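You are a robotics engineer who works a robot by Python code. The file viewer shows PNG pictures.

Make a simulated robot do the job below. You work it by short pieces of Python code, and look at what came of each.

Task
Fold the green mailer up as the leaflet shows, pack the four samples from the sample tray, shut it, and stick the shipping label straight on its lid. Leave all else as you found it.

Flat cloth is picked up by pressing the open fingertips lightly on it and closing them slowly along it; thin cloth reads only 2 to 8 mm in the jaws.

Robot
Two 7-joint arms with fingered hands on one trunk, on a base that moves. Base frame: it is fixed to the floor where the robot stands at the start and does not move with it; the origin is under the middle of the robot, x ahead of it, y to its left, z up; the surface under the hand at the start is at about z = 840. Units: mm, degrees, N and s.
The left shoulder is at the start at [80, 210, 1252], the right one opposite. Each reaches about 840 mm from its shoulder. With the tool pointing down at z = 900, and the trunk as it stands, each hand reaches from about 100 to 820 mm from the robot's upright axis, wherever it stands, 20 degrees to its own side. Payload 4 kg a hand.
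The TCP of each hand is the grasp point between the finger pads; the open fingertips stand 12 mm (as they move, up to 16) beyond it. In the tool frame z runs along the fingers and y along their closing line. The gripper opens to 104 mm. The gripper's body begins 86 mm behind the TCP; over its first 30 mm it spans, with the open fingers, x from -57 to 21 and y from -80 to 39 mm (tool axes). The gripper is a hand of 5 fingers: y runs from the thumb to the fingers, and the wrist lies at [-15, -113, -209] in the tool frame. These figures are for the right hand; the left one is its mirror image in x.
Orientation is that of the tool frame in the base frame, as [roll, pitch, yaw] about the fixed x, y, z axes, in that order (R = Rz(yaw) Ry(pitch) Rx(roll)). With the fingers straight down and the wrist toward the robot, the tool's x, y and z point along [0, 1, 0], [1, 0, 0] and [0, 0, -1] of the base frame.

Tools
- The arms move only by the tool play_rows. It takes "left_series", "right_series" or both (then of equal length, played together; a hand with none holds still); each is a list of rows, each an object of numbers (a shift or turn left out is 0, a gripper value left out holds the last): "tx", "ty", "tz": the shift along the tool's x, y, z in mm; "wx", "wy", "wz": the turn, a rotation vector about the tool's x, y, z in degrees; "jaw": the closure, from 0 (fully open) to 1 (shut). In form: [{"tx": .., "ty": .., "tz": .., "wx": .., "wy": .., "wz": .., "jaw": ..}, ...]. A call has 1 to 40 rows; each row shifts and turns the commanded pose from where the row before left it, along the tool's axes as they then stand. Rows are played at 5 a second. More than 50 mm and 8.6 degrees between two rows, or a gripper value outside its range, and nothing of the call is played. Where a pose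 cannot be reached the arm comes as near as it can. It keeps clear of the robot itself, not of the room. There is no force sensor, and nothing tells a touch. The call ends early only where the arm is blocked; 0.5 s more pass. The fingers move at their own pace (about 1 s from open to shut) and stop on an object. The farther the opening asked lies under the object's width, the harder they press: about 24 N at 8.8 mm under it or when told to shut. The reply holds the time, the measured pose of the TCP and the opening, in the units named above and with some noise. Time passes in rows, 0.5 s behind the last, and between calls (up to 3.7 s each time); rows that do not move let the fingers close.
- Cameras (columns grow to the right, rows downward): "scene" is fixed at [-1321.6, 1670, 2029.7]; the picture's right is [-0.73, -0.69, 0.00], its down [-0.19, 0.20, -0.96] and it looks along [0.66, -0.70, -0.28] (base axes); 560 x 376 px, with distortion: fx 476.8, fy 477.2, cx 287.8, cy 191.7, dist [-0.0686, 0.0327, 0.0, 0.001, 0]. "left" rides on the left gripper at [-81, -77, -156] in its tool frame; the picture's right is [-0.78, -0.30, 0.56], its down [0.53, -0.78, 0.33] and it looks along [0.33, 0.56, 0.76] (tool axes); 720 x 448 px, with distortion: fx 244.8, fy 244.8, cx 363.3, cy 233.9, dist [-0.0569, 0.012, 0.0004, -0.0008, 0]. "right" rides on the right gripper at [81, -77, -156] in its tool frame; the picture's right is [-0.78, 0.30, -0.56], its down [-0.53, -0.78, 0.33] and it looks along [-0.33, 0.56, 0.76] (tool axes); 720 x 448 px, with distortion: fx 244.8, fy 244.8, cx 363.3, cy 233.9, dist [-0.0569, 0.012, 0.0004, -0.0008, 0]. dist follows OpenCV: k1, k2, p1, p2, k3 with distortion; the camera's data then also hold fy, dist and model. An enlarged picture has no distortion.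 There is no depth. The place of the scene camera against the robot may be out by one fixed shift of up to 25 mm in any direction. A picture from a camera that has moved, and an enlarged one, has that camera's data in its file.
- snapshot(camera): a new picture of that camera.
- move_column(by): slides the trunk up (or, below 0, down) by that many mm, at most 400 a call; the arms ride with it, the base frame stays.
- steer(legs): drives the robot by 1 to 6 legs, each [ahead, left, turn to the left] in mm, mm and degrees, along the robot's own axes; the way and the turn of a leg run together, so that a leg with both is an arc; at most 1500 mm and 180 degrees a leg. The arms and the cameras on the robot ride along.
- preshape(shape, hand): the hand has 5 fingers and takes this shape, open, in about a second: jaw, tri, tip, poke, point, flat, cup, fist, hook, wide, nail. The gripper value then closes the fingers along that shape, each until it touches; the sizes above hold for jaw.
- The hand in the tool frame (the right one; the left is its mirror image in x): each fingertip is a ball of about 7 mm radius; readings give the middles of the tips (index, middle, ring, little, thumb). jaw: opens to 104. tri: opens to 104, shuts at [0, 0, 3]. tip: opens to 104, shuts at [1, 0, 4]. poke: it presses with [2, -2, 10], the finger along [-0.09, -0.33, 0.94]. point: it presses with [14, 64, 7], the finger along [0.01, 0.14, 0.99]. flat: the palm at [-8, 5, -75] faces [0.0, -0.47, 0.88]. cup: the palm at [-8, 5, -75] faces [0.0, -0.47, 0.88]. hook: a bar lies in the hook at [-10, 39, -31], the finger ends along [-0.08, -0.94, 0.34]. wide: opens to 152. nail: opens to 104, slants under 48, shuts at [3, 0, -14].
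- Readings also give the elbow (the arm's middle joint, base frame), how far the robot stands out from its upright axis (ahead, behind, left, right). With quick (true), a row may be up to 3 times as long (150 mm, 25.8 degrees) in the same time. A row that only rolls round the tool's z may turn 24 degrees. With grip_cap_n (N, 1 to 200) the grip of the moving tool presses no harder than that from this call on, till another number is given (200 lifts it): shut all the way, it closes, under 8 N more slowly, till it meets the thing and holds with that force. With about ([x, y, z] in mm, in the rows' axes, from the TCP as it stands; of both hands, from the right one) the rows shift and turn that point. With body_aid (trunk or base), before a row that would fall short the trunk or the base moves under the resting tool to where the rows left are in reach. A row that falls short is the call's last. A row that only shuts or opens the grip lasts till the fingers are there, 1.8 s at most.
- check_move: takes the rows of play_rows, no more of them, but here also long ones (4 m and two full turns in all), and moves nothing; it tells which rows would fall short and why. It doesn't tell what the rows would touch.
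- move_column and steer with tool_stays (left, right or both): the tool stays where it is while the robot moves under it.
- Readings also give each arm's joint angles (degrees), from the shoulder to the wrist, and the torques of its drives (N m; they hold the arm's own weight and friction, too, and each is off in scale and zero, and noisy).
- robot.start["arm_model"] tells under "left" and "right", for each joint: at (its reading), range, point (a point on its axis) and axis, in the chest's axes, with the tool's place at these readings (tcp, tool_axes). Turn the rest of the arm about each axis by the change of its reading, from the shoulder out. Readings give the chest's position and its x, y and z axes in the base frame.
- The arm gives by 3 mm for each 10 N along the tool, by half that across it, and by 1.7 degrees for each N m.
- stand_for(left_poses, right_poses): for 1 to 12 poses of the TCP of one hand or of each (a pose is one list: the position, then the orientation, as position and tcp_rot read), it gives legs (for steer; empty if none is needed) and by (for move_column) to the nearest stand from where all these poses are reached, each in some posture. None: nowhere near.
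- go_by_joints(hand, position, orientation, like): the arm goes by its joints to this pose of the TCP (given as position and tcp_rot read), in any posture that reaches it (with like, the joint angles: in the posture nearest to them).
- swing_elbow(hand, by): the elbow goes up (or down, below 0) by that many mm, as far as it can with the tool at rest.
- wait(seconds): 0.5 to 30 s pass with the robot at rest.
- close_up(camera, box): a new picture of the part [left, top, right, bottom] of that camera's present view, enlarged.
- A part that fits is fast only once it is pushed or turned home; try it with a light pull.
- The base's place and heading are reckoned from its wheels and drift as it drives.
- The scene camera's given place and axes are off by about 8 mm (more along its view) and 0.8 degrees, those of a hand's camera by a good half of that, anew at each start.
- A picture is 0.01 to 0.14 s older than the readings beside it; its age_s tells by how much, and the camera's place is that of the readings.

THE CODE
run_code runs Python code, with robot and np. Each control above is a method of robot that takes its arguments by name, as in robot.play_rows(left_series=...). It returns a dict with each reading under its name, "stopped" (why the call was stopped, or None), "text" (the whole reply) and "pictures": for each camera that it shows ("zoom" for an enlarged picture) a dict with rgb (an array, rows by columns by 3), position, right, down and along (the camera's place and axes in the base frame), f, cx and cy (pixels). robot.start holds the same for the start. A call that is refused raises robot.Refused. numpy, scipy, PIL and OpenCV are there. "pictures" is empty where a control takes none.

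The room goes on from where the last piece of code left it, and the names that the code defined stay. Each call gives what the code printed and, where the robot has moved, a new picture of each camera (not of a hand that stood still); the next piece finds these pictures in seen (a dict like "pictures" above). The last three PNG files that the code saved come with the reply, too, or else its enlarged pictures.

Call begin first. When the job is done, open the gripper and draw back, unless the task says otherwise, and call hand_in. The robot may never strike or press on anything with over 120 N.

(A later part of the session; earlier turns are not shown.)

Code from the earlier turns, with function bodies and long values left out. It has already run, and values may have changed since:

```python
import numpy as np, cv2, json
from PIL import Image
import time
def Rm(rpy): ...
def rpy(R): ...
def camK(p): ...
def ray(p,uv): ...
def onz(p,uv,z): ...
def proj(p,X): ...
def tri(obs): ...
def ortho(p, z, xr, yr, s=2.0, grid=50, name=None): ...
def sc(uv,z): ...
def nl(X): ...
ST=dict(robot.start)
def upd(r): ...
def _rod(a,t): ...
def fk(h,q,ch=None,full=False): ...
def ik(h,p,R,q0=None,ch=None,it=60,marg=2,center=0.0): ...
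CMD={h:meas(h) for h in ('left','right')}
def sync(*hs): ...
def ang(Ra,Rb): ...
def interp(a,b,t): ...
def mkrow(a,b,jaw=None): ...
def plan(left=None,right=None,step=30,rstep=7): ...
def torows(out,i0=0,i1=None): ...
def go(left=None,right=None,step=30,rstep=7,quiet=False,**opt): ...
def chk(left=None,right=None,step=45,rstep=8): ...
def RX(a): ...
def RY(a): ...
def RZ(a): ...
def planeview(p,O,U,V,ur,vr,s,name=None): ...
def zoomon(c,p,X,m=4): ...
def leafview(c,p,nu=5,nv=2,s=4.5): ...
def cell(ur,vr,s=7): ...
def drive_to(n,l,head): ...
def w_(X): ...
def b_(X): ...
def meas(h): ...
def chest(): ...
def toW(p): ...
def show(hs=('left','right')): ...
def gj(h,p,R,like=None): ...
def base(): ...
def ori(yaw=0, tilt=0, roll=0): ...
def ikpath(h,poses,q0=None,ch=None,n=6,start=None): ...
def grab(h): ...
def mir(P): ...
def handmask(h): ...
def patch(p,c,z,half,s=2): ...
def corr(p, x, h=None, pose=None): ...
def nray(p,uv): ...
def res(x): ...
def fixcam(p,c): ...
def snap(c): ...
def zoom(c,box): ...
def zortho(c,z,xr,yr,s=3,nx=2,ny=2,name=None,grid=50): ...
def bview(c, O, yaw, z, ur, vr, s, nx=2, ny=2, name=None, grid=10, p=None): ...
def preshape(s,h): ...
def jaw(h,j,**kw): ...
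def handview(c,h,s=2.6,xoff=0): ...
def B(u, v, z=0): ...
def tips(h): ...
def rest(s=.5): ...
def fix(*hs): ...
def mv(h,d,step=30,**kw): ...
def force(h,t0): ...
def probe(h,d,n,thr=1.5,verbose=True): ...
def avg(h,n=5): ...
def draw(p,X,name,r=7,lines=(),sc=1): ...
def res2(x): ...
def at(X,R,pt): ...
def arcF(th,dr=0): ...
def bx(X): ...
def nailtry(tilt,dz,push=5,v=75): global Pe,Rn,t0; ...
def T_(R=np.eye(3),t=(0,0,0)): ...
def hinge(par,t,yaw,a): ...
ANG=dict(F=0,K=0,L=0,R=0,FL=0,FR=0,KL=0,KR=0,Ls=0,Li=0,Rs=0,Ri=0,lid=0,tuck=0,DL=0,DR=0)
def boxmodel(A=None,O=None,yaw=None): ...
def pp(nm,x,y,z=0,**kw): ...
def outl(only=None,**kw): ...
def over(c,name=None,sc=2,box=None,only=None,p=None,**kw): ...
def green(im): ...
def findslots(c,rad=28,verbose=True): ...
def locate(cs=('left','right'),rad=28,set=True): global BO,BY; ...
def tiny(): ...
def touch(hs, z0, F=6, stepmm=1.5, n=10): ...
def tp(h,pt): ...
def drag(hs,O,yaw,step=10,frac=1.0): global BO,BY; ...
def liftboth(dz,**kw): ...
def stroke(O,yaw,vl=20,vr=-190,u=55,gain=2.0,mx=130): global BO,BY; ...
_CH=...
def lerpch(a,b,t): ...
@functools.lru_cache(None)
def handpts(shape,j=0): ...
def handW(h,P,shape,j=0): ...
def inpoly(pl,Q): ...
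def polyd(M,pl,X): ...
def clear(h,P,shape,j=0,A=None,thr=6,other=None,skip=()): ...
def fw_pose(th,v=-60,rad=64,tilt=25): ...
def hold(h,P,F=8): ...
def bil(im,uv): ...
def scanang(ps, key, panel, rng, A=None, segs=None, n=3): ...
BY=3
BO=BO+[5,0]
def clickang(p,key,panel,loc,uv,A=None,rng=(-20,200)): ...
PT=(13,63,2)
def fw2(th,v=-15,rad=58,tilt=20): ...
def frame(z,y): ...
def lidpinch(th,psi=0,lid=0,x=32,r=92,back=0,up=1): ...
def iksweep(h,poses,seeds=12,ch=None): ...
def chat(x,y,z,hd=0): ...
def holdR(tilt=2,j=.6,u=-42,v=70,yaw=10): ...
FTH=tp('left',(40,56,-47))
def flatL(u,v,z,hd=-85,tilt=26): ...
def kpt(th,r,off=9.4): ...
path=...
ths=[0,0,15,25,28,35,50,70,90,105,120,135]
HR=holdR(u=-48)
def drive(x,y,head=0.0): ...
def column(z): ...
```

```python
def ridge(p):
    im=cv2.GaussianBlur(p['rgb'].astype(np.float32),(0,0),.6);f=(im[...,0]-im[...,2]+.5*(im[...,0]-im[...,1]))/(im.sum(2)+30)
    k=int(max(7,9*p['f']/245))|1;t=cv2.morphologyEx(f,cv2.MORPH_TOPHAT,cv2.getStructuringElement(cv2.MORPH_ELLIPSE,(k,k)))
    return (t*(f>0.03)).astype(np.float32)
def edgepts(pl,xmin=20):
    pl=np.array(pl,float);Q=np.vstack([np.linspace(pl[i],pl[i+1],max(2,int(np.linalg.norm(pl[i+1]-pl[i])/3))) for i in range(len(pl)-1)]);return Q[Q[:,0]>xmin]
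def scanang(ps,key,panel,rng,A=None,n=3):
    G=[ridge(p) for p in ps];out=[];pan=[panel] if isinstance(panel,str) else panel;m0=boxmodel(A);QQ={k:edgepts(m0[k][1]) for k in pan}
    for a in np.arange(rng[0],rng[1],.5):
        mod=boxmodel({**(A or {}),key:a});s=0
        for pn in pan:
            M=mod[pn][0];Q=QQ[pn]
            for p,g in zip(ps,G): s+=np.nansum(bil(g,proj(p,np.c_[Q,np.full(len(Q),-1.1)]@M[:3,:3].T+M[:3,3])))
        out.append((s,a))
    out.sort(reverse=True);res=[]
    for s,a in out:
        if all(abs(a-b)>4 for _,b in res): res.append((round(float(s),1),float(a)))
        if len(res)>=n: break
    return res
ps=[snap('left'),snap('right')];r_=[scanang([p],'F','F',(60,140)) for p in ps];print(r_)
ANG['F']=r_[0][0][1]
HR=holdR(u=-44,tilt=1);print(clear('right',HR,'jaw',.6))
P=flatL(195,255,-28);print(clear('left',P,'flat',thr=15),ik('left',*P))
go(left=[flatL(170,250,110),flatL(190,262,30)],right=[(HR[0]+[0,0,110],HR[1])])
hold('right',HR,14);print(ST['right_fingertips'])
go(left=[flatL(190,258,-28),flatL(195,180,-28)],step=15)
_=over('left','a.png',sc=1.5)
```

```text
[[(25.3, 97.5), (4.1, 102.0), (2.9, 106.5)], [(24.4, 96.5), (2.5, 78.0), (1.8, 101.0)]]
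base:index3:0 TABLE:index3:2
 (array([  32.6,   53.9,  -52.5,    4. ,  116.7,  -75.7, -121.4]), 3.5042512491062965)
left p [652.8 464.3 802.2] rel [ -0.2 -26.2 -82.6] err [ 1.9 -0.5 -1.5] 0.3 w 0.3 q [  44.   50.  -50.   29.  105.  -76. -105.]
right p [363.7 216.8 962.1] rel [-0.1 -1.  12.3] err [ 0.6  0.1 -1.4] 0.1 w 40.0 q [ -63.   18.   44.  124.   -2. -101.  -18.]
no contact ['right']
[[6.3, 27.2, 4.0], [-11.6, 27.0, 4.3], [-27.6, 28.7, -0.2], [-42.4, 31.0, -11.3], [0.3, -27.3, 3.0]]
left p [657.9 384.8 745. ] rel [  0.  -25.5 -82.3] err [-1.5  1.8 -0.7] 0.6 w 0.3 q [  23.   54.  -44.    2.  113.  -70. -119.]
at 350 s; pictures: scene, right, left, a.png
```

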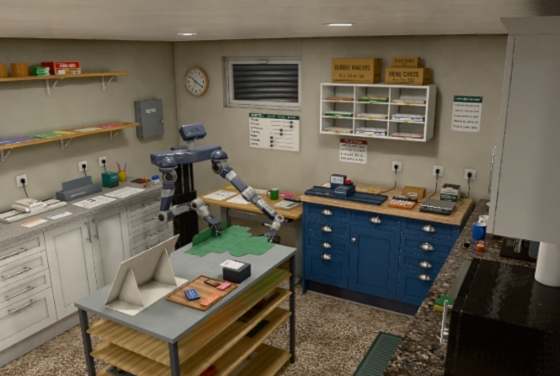

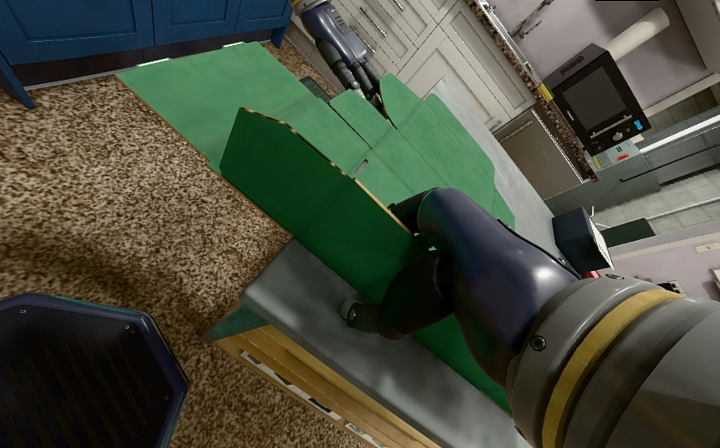

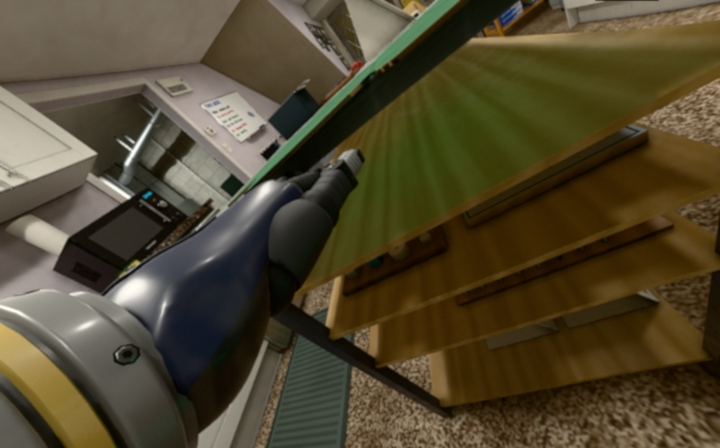

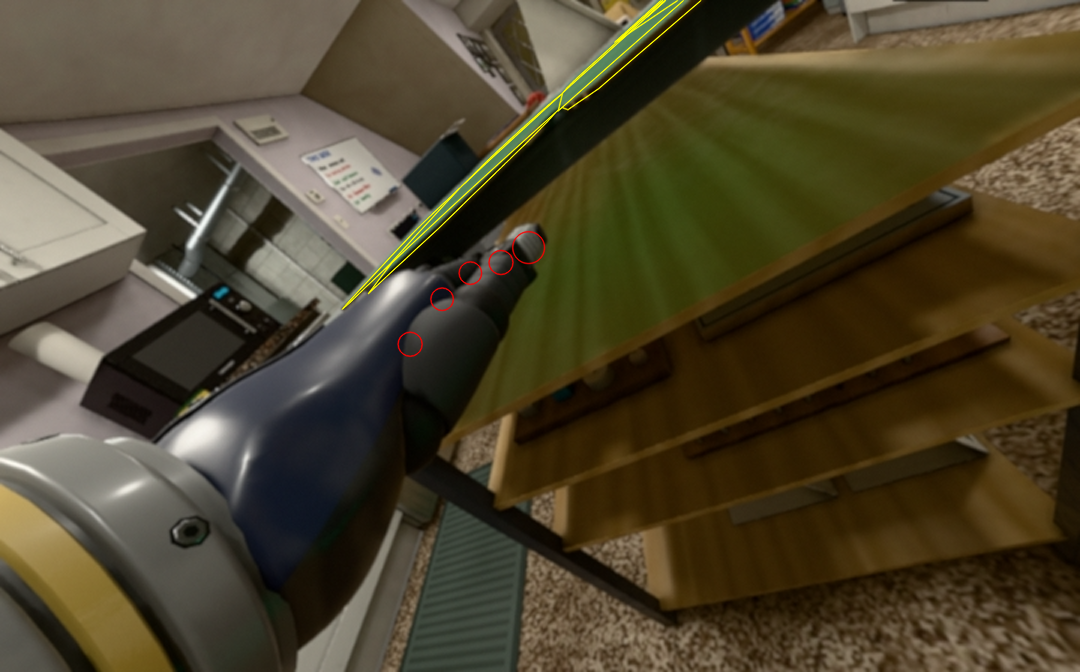

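```python
show();print(bx(tips('right')));print(bx(tips('left')))
if meas('right')[0][2]-CMD['right'][0][2]<10: mv('right',[0,0,-4],step=2)
go(left=[flatL(195,180,0),flatL(192,180,40),flatL(190,170,55)],step=8)
Image.fromarray(np.hstack([snap('left')['rgb'],snap('right')['rgb']])).save('a.png')
print(scanang([snap('right')],'K','KL',(0,60)))
```

```text
left p [657.9 384.8 745. ] rel [  0.  -25.5 -82.3] err [-1.5  1.8 -0.7] 0.6 w 0.3 q [  23.   54.  -44.    2.  113.  -70. -119.]
right p [364.7 216.7 854. ] rel [ 0.3 -2.3 12.1] err [ 1.5 -0.1  8.5] 1.4 w 39.7 q [-67.  -5.  42. 115.   8. -72.  -6.]
[[-43.2  69.9  10.6]
 [-39.1  53.6  11.1]
 [-36.1  36.7  14.7]
 [-31.8  22.4  25.8]
 [-95.9  54.8   9.4]]
[[225.8 137.9 -36.4]
 [249.4 129.4 -32. ]
 [270.9 139.8 -31.6]
 [289.8 169.1 -33.9]
 [193.5 180.1 -28.4]]
right p [364.8 217.3 852.9] rel [ 0.3 -2.5 12.1] err [ 1.7  0.5 11.4] 1.6 w 40.8 q [-67.  -5.  42. 114.   8. -71.  -5.]
left p [653.3 372.9 826.4] rel [  0.2 -26.  -82.9] err [-1.5  0.1 -2.3] 0.3 w 0.3 q [ 39.  48. -54.  39. 105. -66. -94.]
[(0.4, 52.5), (0.4, 47.0), (0.4, 42.5)]
at 355 s; pictures: scene, left, a.png
```

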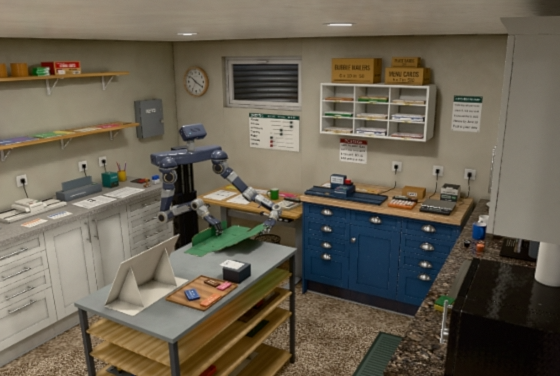

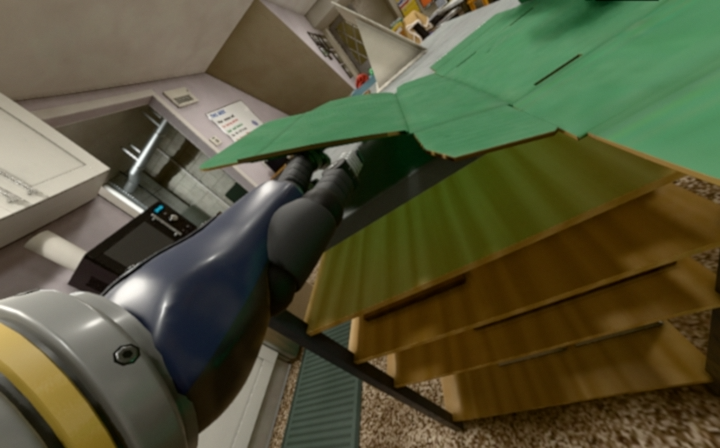

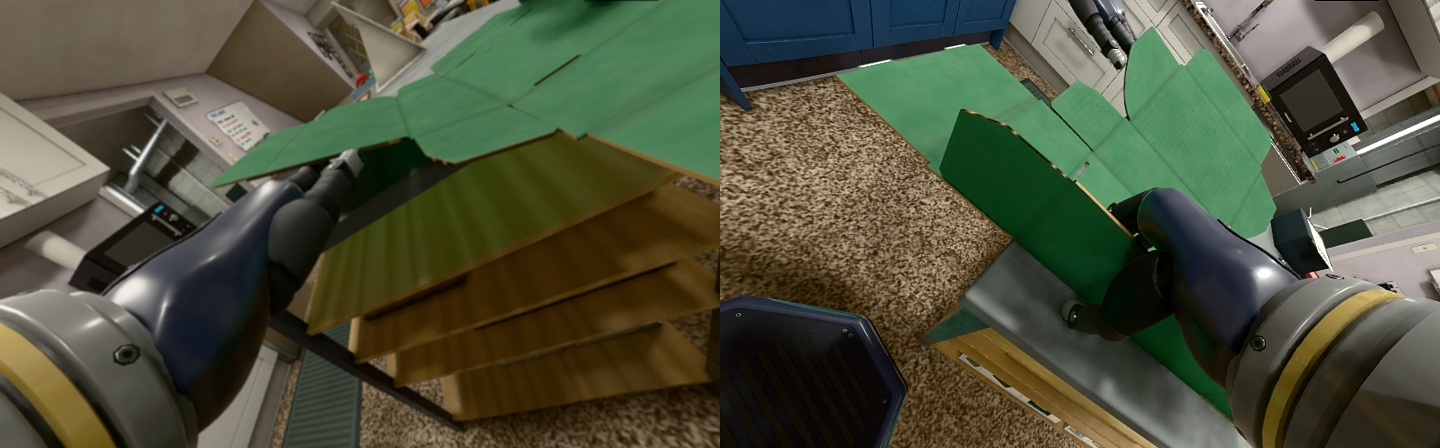

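```python
def kp(t,r=60,v=100): u,z=kpt(t,r);return flatL(u,v,z)
go(left=[flatL(185,100,52),flatL(155,100,52),kp(50,68),kp(70,62),kp(90)],step=8)
rest(.5);ps=[snap('left'),snap('right')];print([scanang([p],'K','KL',(50,140)) for p in ps])
Image.fromarray(np.hstack([over(c,None,A={'K':90},sc=1) for c in('left','right')])).save('a.png')
```

```text
left p [554.7 298.2 836.4] rel [ -0.2 -26.2 -82. ] err [ 0.9 -0.4  0.5] 0.6 w 96.2 q [ 48.  34. -65.  70.  90. -55. -74.]
[[(3.4, 90.0), (0.8, 94.5), (0.3, 126.0)], [(1.3, 50.0), (0.8, 97.0), (0.6, 136.0)]]
at 361 s; pictures: scene, left, a.png
```

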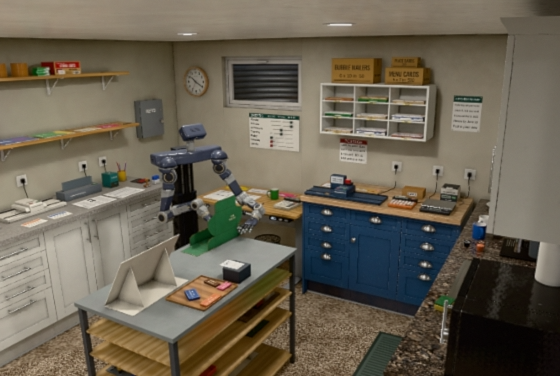

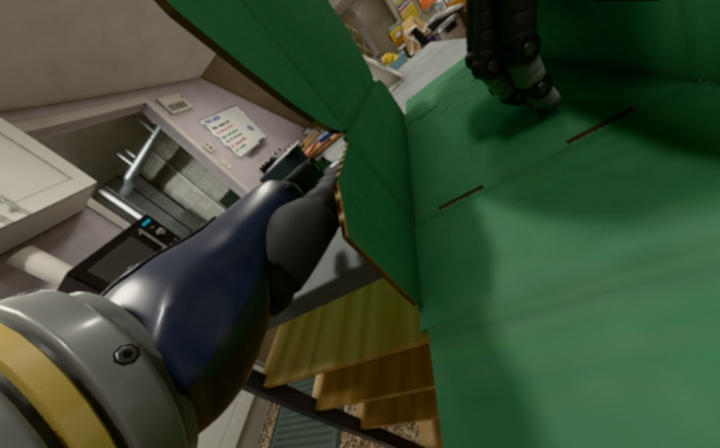

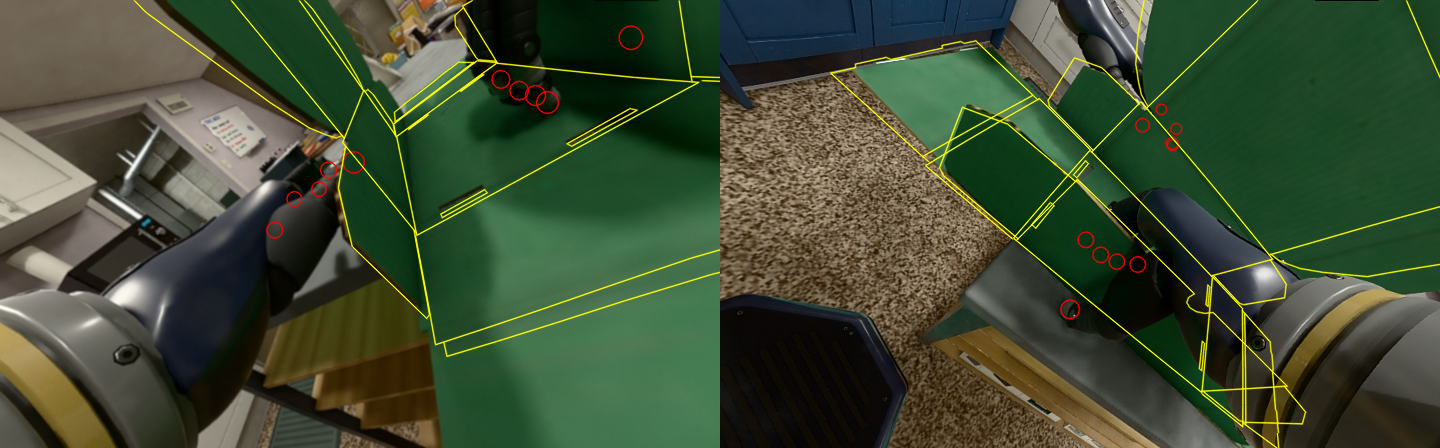

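```python
print(bx(tips('right')));show()
a=over('left',None,box=[400,20,680,240],sc=1,A={'K':90},only=('base','slot11','slot1-1','slot-11','slot-1-1','L'))
b=over('right',None,box=[90,20,420,260],sc=1,A={'K':90},only=('base','slot11','L','Ls','Li','KL','FL'))
Image.fromarray(np.hstack([a,b])).save('a.png')
z=zoom('scene',[170,180,290,270]);Image.fromarray(z['rgb']).save('b.png')
```

```text
[[-37.5  73.   11.8]
 [-39.4  54.2  12.5]
 [-36.   38.8  16.6]
 [-31.7  24.5  27.7]
 [-97.2  56.   10.9]]
left p [554.7 298.4 836. ] rel [ -0.3 -26.2 -82.2] err [ 1.  -0.2  0.1] 0.5 w 96.2 q [ 48.  34. -65.  70.  90. -55. -74.]
right p [364.7 218.8 855.7] rel [ 0.2 -2.6 12.2] err [ 1.6  2.  14.2] 1.6 w 43.5 q [-67.  -5.  42. 114.   8. -71.  -6.]
at 361 s; pictures: a.png, b.png
```

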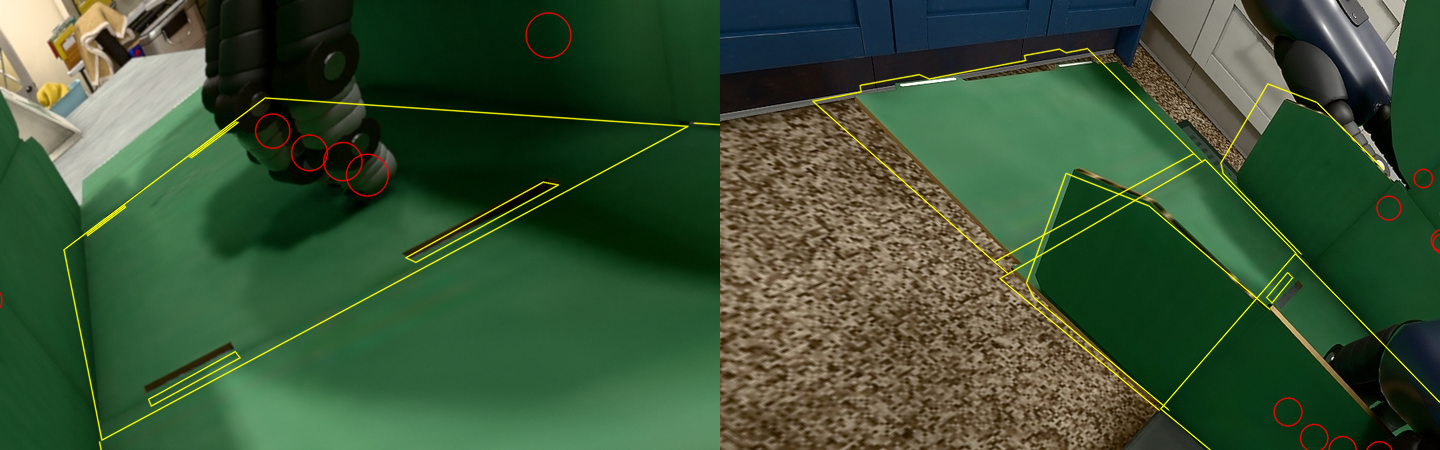

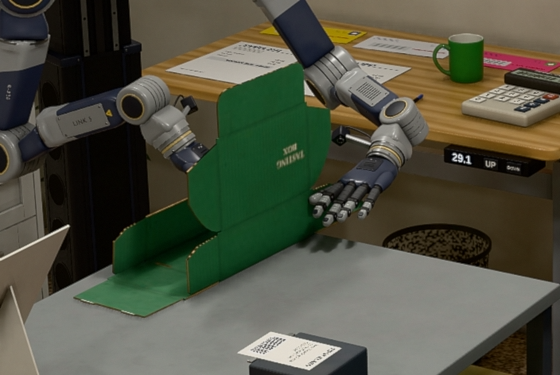

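```python
locate(rad=20)
go(left=[kp(100),kp(110),kp(119)],step=6);rest(1)
locate(('left',),rad=20,set=False)
pz=snap('left');print('pushed',scanang([pz],'K','KL',(90,150)))
imA=over('left',None,A={'K':119},sc=1)
zs=zoom('scene',[170,180,290,270])
go(left=[kp(100),kp(85),kp(70)],step=6);rest(1)
ps=[snap('left'),snap('right')];print([scanang([p],'K','KL',(50,140)) for p in ps])
Image.fromarray(np.hstack([imA,over('left',None,A={'K':88},sc=1)])).save('a.png')
Image.fromarray(np.hstack([zs['rgb'],zoom('scene',[170,180,290,270])['rgb']])).save('b.png')
```

```text
pose [428.3 156. ] -1.78 n 3 res [0.3 1.1 1.4]
left p [525.5 286.7 833.3] rel [ -0.3 -26.  -86.5] err [0.2 0.6 0.4] 0.4 w 96.2 q [ 48.  32. -66.  72.  88. -57. -75.]
pose [428.4 156.2] -1.72 n 2 res [0.2 0.2]
pushed [(3.6, 112.5), (1.1, 117.0), (0.7, 140.0)]
left p [575.8 284.7 828.1] rel [  0.  -26.  -86.8] err [ 0.2  0.1 -1. ] 0.0 w 96.2 q [ 39.  40. -60.  58.  97. -57. -82.]
[[(5.0, 72.5), (0.8, 77.0), (0.5, 51.5)], [(0.8, 137.5), (0.6, 125.5), (0.6, 133.0)]]
at 368 s; pictures: scene, left, a.png, b.png
```

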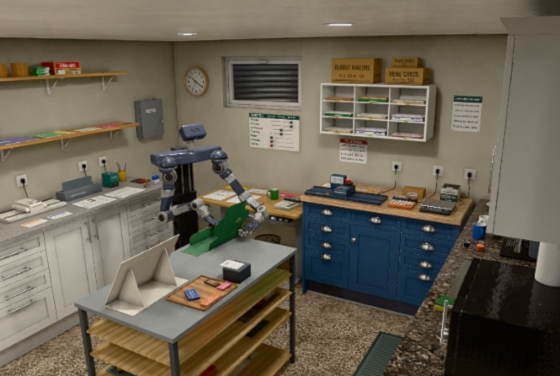

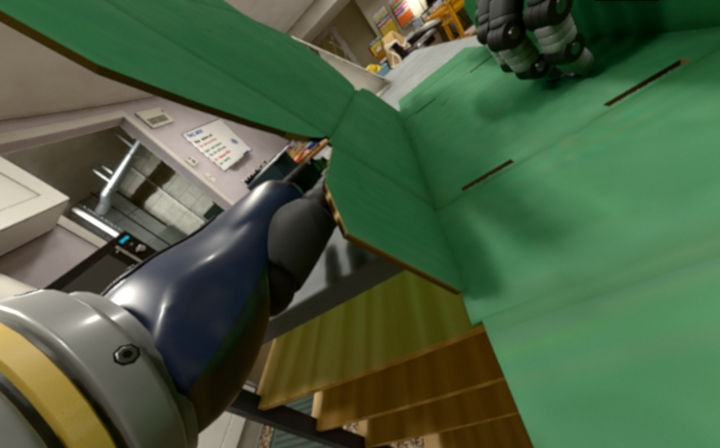

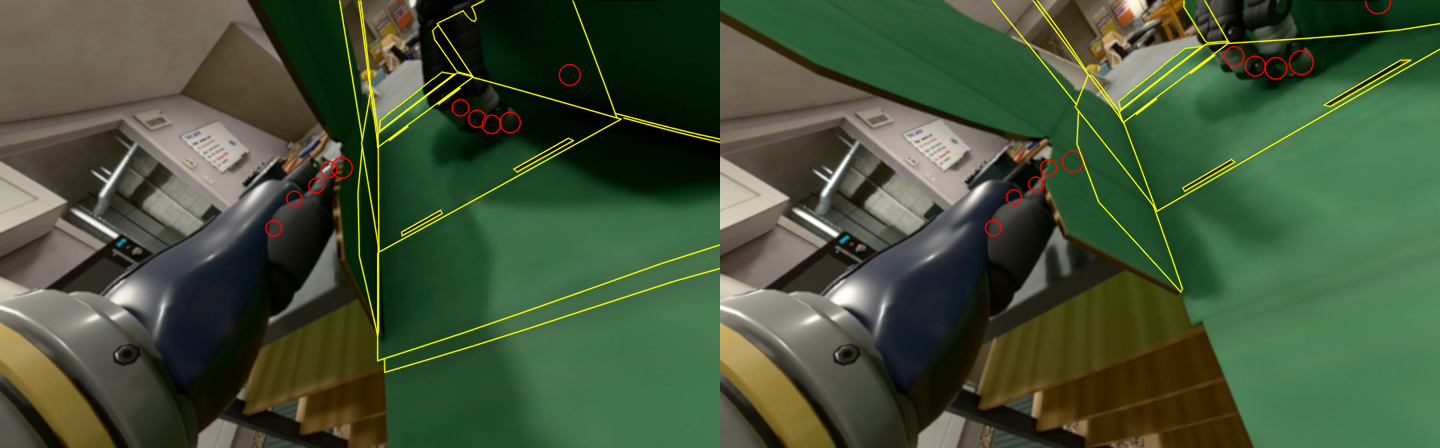

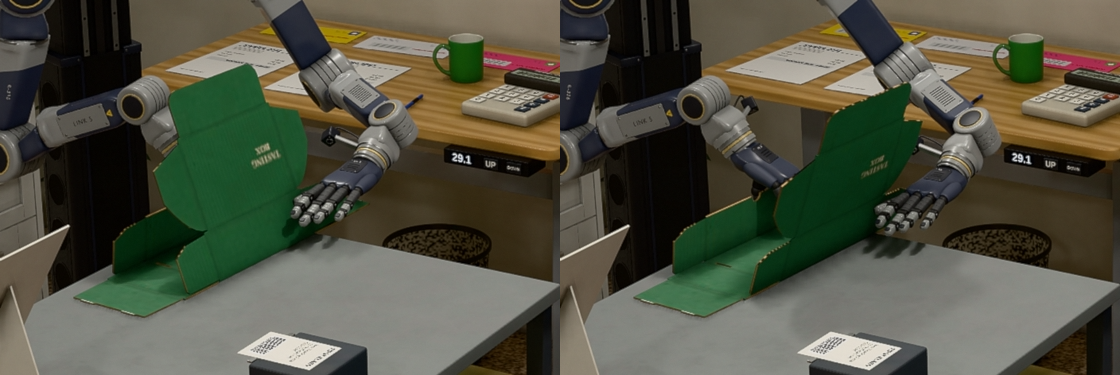

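```python
def pushK(t,hold=1.5):
    go(left=[kp(a) for a in list(range(80,int(t),12))+[t]],step=6,quiet=True);rest(hold)
    pz=snap('left');r1=scanang([pz],'K','KL',(90,160));imA=over('left',None,A={'K':r1[0][1]},sc=1);zs=zoom('scene',[170,180,290,270])
    go(left=[kp(a) for a in list(range(int(t),62,-12))+[62]],step=6,quiet=True);rest(1)
    locate(('left',),rad=20)
    r2=scanang([snap('left')],'K','KL',(50,140));print('pushed',r1,'rest',r2)
    Image.fromarray(np.hstack([imA,over('left',None,A={'K':r2[0][1]},sc=1)])).save('a.png')
    Image.fromarray(np.hstack([zs['rgb'],zoom('scene',[170,180,290,270])['rgb']])).save('b.png')
pushK(133)
```

```text
pose [427.5 160.3] -1.79 n 3 res [1.9 1.9 3.8]
pushed [(4.2, 129.0), (1.9, 133.5), (1.5, 143.5)] rest [(3.7, 95.0), (1.5, 99.5), (1.4, 55.5)]
at 378 s; pictures: scene, left, a.png, b.png
```

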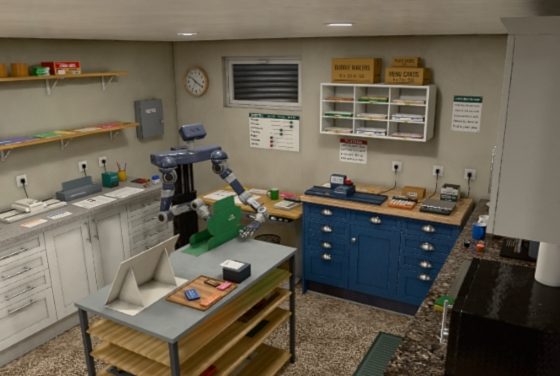

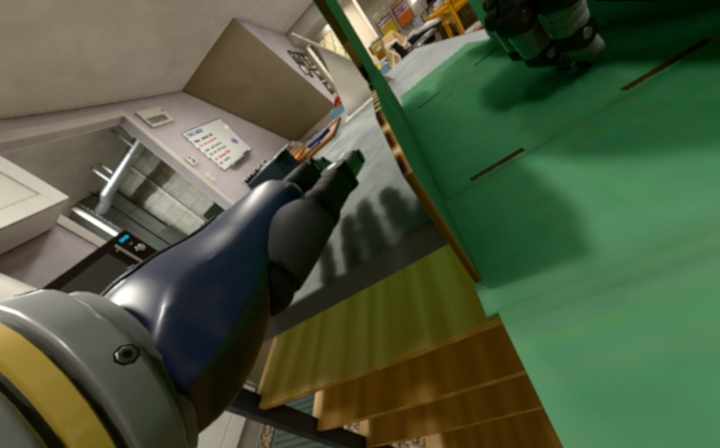

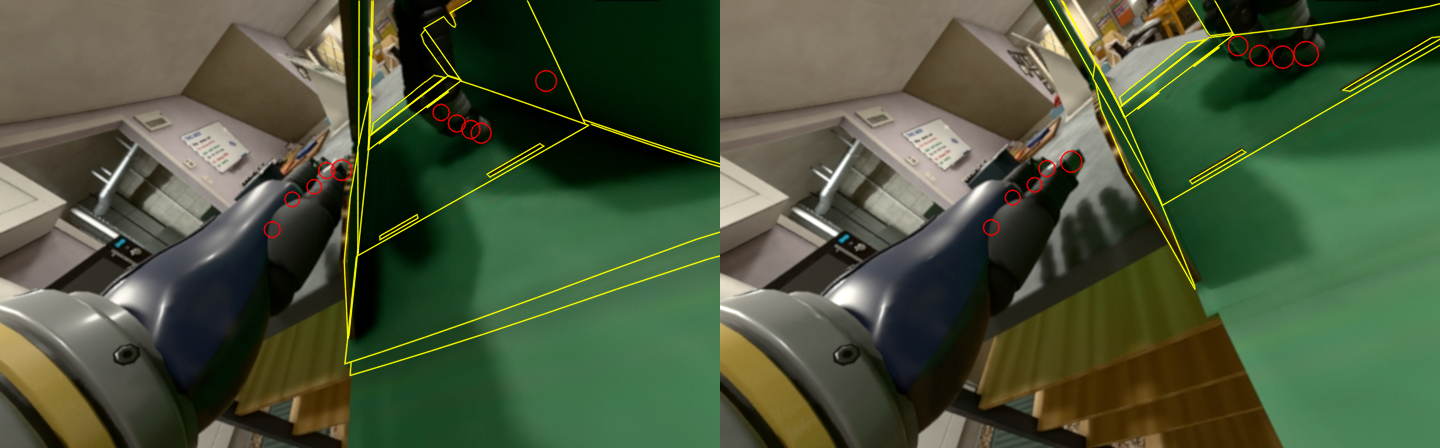

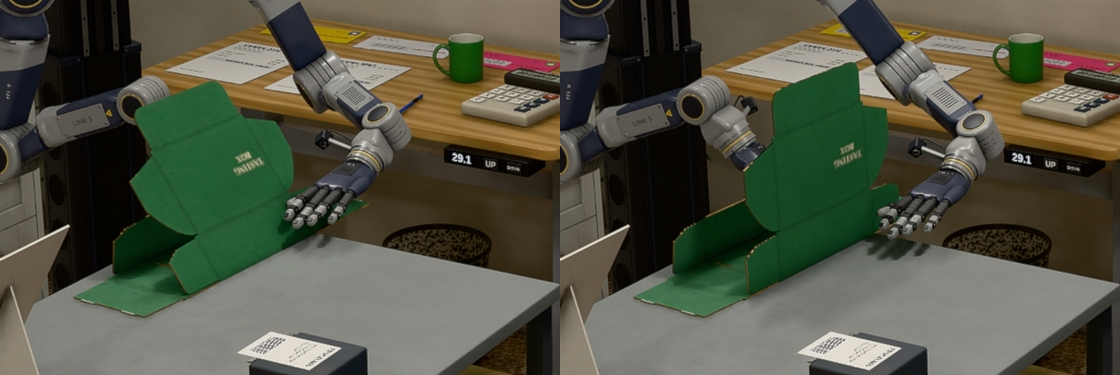

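```python
go(left=[flatL(125,270,70),flatL(100,290,200,hd=-70)],quiet=True)
mv('right',[0,0,30],step=10,quiet=True);mv('right',[0,0,95],quiet=True)
go(left=([400,340,1040],ori(-50,5)),right=([350,70,1020],ori(20,12)))
def locate(cs=('left','right'),rad=28,set=True):
    global BO,BY
    o=[s for c in cs for s in findslots(c,rad)]
    while True:
        if len({tuple(a) for a,b in o})<2: print('too few',o);return
        A_=np.array([a for a,b in o]);B_=np.array([b for a,b in o]);a=A_-A_.mean(0);b=B_-B_.mean(0)
        th=np.degrees(np.arctan2((a[:,0]*b[:,1]-a[:,1]*b[:,0]).sum(),(a*b).sum()));R=RZ(th)[:2,:2];O=B_.mean(0)-R@A_.mean(0);e=np.linalg.norm(A_@R.T+O-B_,axis=1)
        if e.max()>2.5 and len(o)>2: o.pop(int(e.argmax()));continue
        break
    print('pose',O,round(th,2),'n',len(o),'res',e,[tuple(np.sign(a).astype(int).tolist()) for a,b in o])
    if set and e.max()<4: BO,BY=O,th
    tiny()
def both(A=None,only=None,name='a.png'): Image.fromarray(np.hstack([over(c,None,A=A,sc=1,only=only) for c in('left','right')])).save(name)
def angles(items,set=True):
    ps=[snap('left'),snap('right')]
    for key,pan,rng in items:
        r=scanang(ps,key,pan,rng);print(key,r)
        if set: ANG[key]=r[0][1]
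BO=np.array([428.4,156.2]);locate(rad=20)
angles([('F',['F'],(70,120)),('K',['KL','KR'],(70,120)),('lid',['DL','DR','tuck'],(-20,20))]);both()
```

```text
left p [ 400.1  339.5 1040.9] rel [ -0.   -5.4 -49.8] err [ 0.1 -0.5  0.9] 0.4 w 96.2 q [ 44.  52. -67. 134.  44. -96.  32.]
right p [ 348.9   69.2 1019.6] rel [  0.1 -11.9  19.9] err [-1.1 -0.8 -0.4] 0.2 w 41.0 q [  -6.   25.   31.  122.   34. -115.  -41.]
pose [426.6 154.9] -1.4 n 4 res [0.9 0.8 1.1 0.6] [(1, 1), (1, -1), (1, 1), (1, -1)]
F [(54.2, 96.5), (3.4, 101.0), (3.0, 106.5)]
K [(4.7, 99.5), (2.8, 95.0), (2.0, 90.5)]
lid [(8.8, 0.0), (5.1, -4.5), (4.3, -9.0)]
at 385 s; pictures: scene, right, left, a.png
```

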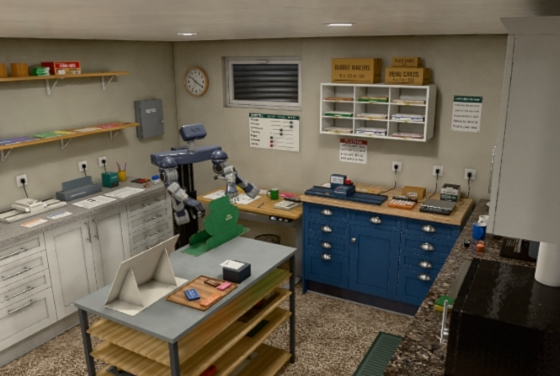

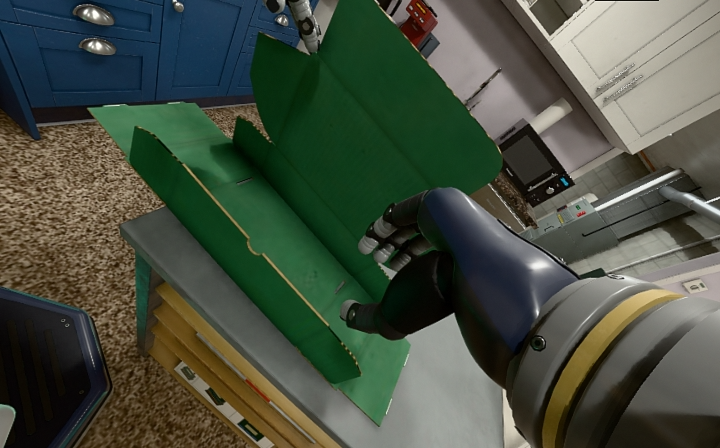

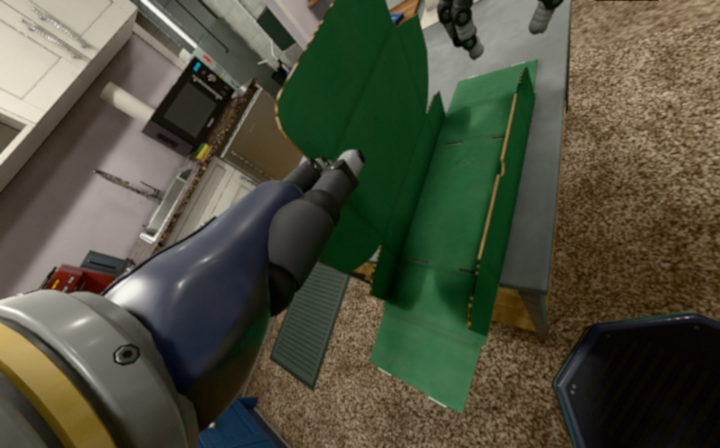

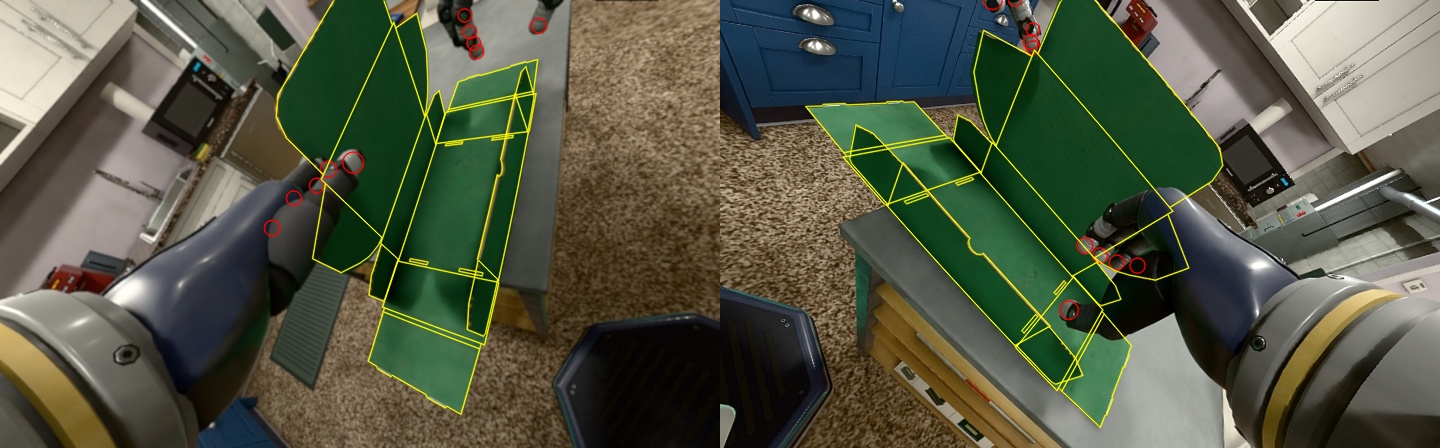

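```python
go(left=([330,420,1080],ori(-45,15)),right=([290,90,1060],ori(0,20)),quiet=True)
(bx_,by_),h=base();d=RZ(-h)@np.array([-90-bx_,300-by_,0]);upd(robot.steer(legs=[[float(d[0]),float(d[1]),0]]))
drive(-90,155,0);column(1300);show()
preshape('jaw','left');jaw('left',.6);preshape('point','right')
def holdP(h,u,v,hd,tilt=0,j=.6): return (B(u,v,13),ori(BY+hd,tilt))
HL=holdP('left',-18,62,-55)
def inner(panel,th,r,v,hd,tilt,h='right',off=7.2,pt=PT):
    X=pp(panel,r,v if panel=='K' else -v,off,A={panel:th});return at(X,ori(BY+hd,tilt),tp(h,pt))
print(clear('left',HL,'jaw',.6,thr=12),ik('left',*HL))
for th in(104,90,70,55):
    P=inner('F',th,62,-30,55,10);print('F',th,clear('right',P,'point',A={'F':min(th,96)},thr=10,other=('left',HL,'jaw',.6)),ik('right',*P))
for th in(108,90,70,55):
    P=inner('K',th,62,-25,25,35);print('K',th,clear('right',P,'point',A={'K':min(th,99),'F':88},thr=10,other=('left',HL,'jaw',.6)),ik('right',*P))
```

```text
!! STOP None | 
left p [ 371.1  371.2 1055.9] rel [ -0.1  -8.9 -47.9] err [ 41.1 -48.8 -24.1] 6.8 w 96.2 q [  51.   50.  -65.  144.   45. -101.   34.]
right p [ 318.6   81.1 1040.2] rel [  0. -16.  10.] err [ 28.6  -8.9 -19.8] 10.8 w 41.0 q [  -9.   20.   34.  135.   35. -113.  -32.]
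None (array([-92.3, 157.1]), 0.39999999999997726)
left p [ 255.6  263.4 1127.3] rel [  0.2  -8.9 -27.9] err [0. 0. 0.] 0.0 w 96.2 q [  51.   50.  -65.  144.   45. -101.   34.]
right p [ 307.9  -28.3 1110.6] rel [  0.1 -16.   30.3] err [0. 0. 0.] 0.0 w 41.0 q [  -9.   19.   34.  135.   35. -113.  -32.]
base:index3:-0 TABLE:index3:2 (array([ 41.1,  42.2, -85. ,  78.4,  57. , -50.2, -25.1]), 0.0006518864673351794)
F 104 F:middle2:-6 (array([-24. ,   1.2,  25.8, 100.4,  38.1, -74.1, -56.9]), 0.004786413905763774)
F 90 F:index2:-5 (array([-24.7,  -1.8,  25.4, 103.6,  38.8, -73.7, -55.5]), 0.0030593257670198733)
F 70 F:index3:0 (array([-25.8,  -6.6,  24.7, 107.2,  40. , -71.6, -54.2]), 0.0055514059348623565)
F 55 F:index3:0 (array([-26.2, -10.4,  23.7, 108.7,  41. , -69. , -53.9]), 0.012259073655600968)
K 108 F:wrist:-12 K:index3:10 FR:wrist:-11 (array([-34.6,  -4.7,  21.2,  84.7,  50.9, -12.9, -51.6]), 0.020254569439490513)
K 90 F:wrist:-8 K:index3:0 FR:wrist:-6 lid:index2:10 (array([-31.3,  -1. ,  20.5,  82.7,  50.9, -15.6, -53.4]), 0.00358960154722644)
K 70 F:wrist:-2 K:index3:0 FR:wrist:-1 (array([-28.7,   3.3,  20.4,  78.6,  53.9, -17.4, -58.5]), 0.001537138827856907)
K 55 F:wrist:-0 K:index3:0 FR:wrist:-2 (array([-26.7,   6.4,  20.1,  74.5,  58. , -18. , -64.2]), 0.0034132456992344504)
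at 398 s; pictures: scene, right, left
```

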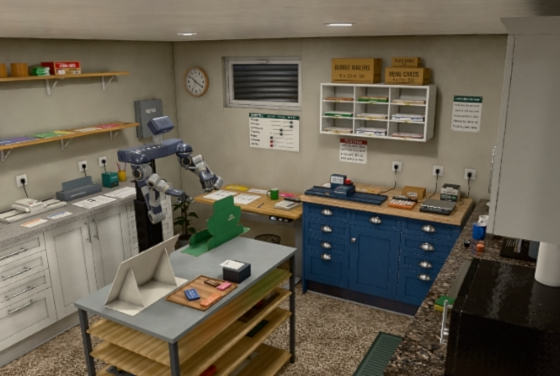

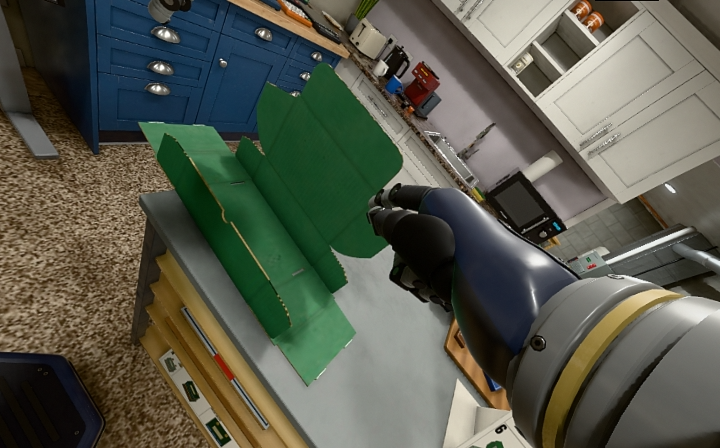

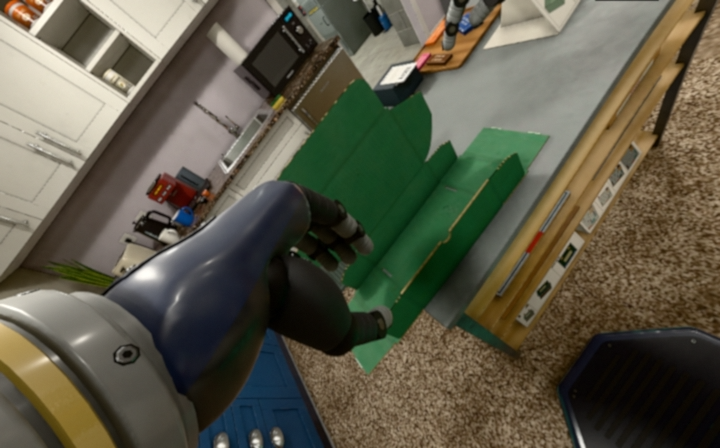

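```python
locate(rad=20)
HL=holdP('left',-22,62,-55)
go(left=(HL[0]+[-10,10,130],HL[1]),quiet=True);hold('left',HL,14)
pk=lambda th:inner('K',th,62,-25,25,20)
for th in(112,90,58): print(clear('right',pk(th),'point',A={'K':min(th,99)},thr=10,other=('left',HL,'jaw',.6)))
P=pk(115);go(right=[(P[0]+[-40,-10,70],P[1]),P],quiet=True);fix('right')
go(right=[pk(t) for t in(100,85,70,58)],step=6,quiet=True);rest(1)
angles([('K',['KL','KR'],(40,120))],set=False)
go(right=[pk(t) for t in(70,85,100,110)],step=6,quiet=True);rest(1);locate(rad=15)
angles([('K',['KL','KR','DL','DR'],(70,120))]);both()
```

```text
pose [425.6 154.2] -1.33 n 4 res [1.  0.7 0.8 1.1] [(1, 1), (1, -1), (1, 1), (1, -1)]
left F 16.3 cmd z 847.0 tips z [11.  11.1 15.2 28.3 12.8]

K:index3:0 lid:index2:7
K:index3:0
K [(0.9, 81.0), (0.7, 69.5), (0.7, 85.5)]
pose [424.1 155.4] -1.24 n 2 res [1.1 1.1] [(1, 1), (1, -1)]
K [(4.1, 77.0), (2.9, 116.5), (2.7, 71.0)]
at 420 s; pictures: scene, right, left, a.png
```

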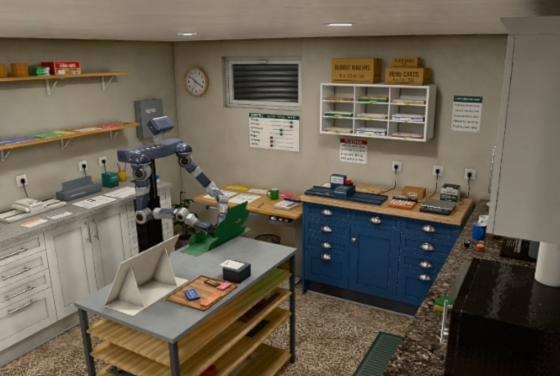

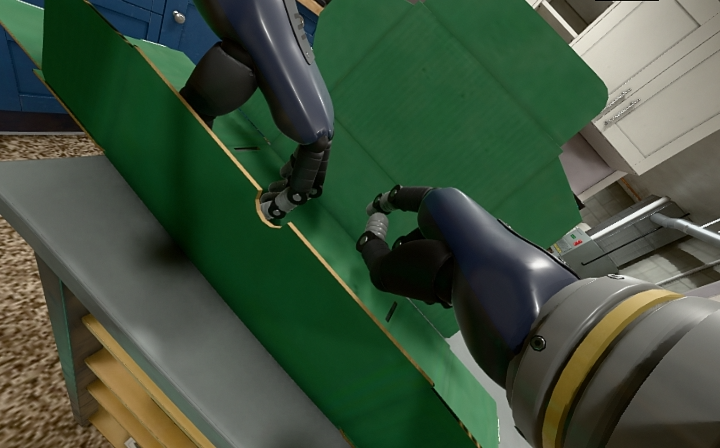

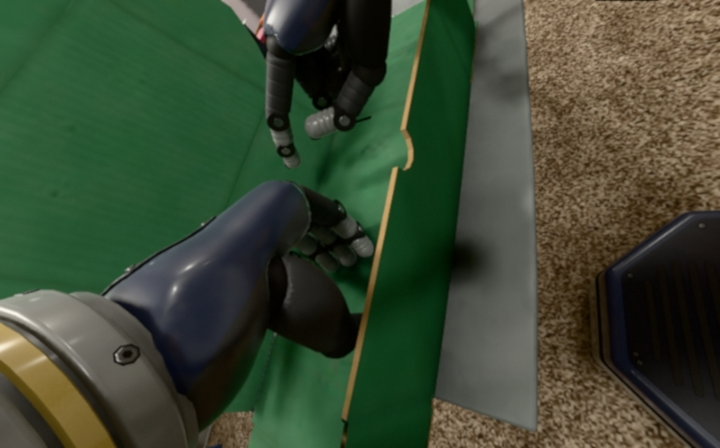

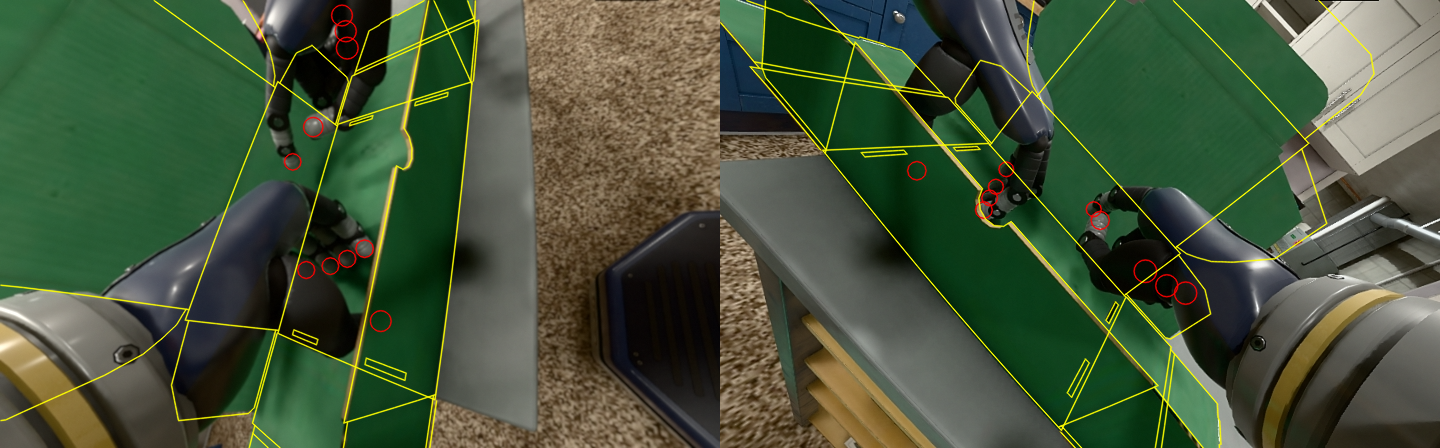

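```python
SH={'left':('jaw',.6),'right':('point',0)}
_pre=preshape
def preshape(s,h): SH[h]=(s,0);return upd(robot.preshape(shape=s,hand=h))
def jaw(h,j,**kw): SH[h]=(SH[h][0],j if SH[h][0] in('jaw','tip') else 0);return upd(robot.play_rows(**{h+'_series':[{'jaw':float(j)}]},**kw))
def undist(p):
    if 'dist' not in p or not np.any(p['dist']): return p
    K,d,R,c=camK(p);q=dict(p);q['rgb']=cv2.undistort(np.ascontiguousarray(p['rgb']),K,d);q['dist']=np.zeros(5);return q
def occmask(p):
    m=np.zeros(p['rgb'].shape[:2],np.uint8)
    for h in('left','right'):
        n,X,r=handW(h,meas(h),*SH[h]) if SH[h][0] in _CH or SH[h][0] in('jaw','tip') else handW(h,meas(h),'jaw',0)
        pts=fk(h,ST[h+'_joint angles'],None,True)[2];arm=np.vstack([np.linspace(pts[1],pts[3],12),np.linspace(pts[4],pts[5],12)])
        keep=np.array([not(k=='cam' and p.get('h')==h) for k in n]);X=np.vstack([X[keep],arm]);r=np.r_[r[keep],np.full(24,48)]
        d=(X-p['position'])@p['along'];uv=proj(p,X);dd=np.linalg.norm(X-p['position'],axis=1)
        for u,z,rr,D in zip(uv,d,r,dd):
            if z>25 and D>rr+15 and abs(u).max()<3000: cv2.circle(m,(int(u[0]),int(u[1])),int((rr+2)*p['f']/z*(D/z)**.5),1,-1)
    return m
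def rend(p,mod,S=2):
    H,W=p['rgb'].shape[:2];m=np.zeros((H,W),np.uint8);K,d,R,c=camK(p)
    for k,(M,pl) in mod.items():
        if k.startswith('slot'): continue
        for z in(0,-2.2):
            q=(np.c_[np.array(pl,float),np.full(len(pl),z)]@M[:3,:3].T+M[:3,3]-c)@R.T
            if q[:,2].max()<15: continue
            if q[:,2].min()<15:
                o=[]
                for a,b in zip(q,np.roll(q,-1,0)):
                    if a[2]>=15: o.append(a)
                    if (a[2]<15)!=(b[2]<15): o.append(a+(b-a)*(15-a[2])/(b[2]-a[2]))
                q=np.array(o)
            uv=q[:,:2]/q[:,2:]*[K[0,0],K[1,1]]+K[:2,2];cv2.fillPoly(m,[(uv*8).astype(np.int32)],1,cv2.LINE_8,3)
    return m
class Fit:
    def __init__(s,ps):
        s.ps=[undist(p) for p in ps];s.G=[];s.Rg=[]
        for p in s.ps:
            g=green(cv2.GaussianBlur(p['rgb'],(0,0),.7));o=occmask(p);im=p['rgb'].astype(int)
            v=np.where(g>.16,1.,-1.);v[(o>0)&(v<0)]=0;v[(im.max(2)<12)]=0;r=ridge(p);v[(r>.08)&(cv2.dilate((g>.16).astype(np.uint8),np.ones((3,3)))>0)]=0
            s.G.append(v.astype(np.float32));s.Rg.append(cv2.GaussianBlur(r,(0,0),.8))
        m0=boxmodel();s.Q={k:edgepts(pl,8) for k,(M,pl) in m0.items() if k in('F','FL','FR','KL','KR','Li','Ri','DL','DR','tuck')}
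    def score(s,A,O,yaw):
        mod=boxmodel(A,O,yaw);t=0
        E=np.vstack([np.c_[Q,np.full(len(Q),-1.1)]@mod[k][0][:3,:3].T+mod[k][0][:3,3] for k,Q in s.Q.items()])
        for p,g,r in zip(s.ps,s.G,s.Rg): t+=float(g[rend(p,mod)>0].sum())/60+np.nansum(bil(r,proj(p,E)))
        return t
def fit(spec,ps=None,pose=False,set=True,rounds=2):
    global BO,BY
    F=Fit(ps or [snap('left'),snap('right')]);A=dict(ANG);O=BO.copy();Y=BY;info={}
    for it in range(rounds):
        if pose:
            for st in((4,2,1,.5) if it==0 else (1,.5)):
                for rep in range(6):
                    c=[(O,Y)]+[(O+np.array(d[:2])*st,Y+d[2]*st*.4) for d in((1,0,0),(-1,0,0),(0,1,0),(0,-1,0),(0,0,1),(0,0,-1))]
                    i=int(np.argmax([F.score(A,o,y) for o,y in c]));O,Y=c[i]
                    if i==0: break
        for k,(a,b) in spec.items():
            g=np.arange(a,b+.1,2.) if it==0 else A[k]+np.arange(-3,3.1,1.)
            sc=np.array([F.score({**A,k:x},O,Y) for x in g]);A[k]=float(g[sc.argmax()])
            if it==0: info[k]=round(float(sc.max()-np.max(sc[abs(g-A[k])>7],initial=-1e9)),1)
    print('fit',{k:(A[k],info[k]) for k in spec},O,round(Y,1))
    if set: ANG.update(A);BO,BY=O,Y
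    return A
t=time.time();fit({'K':(50,110),'lid':(-20,10),'F':(80,110)});print(time.time()-t);both()
```

```text
fit {'K': (68.0, 125.7), 'lid': (-1.0, 87.8), 'F': (96.0, 29.6)} [424.1 155.4] -1.2
2.2903761863708496
at 420 s; pictures: a.png
```

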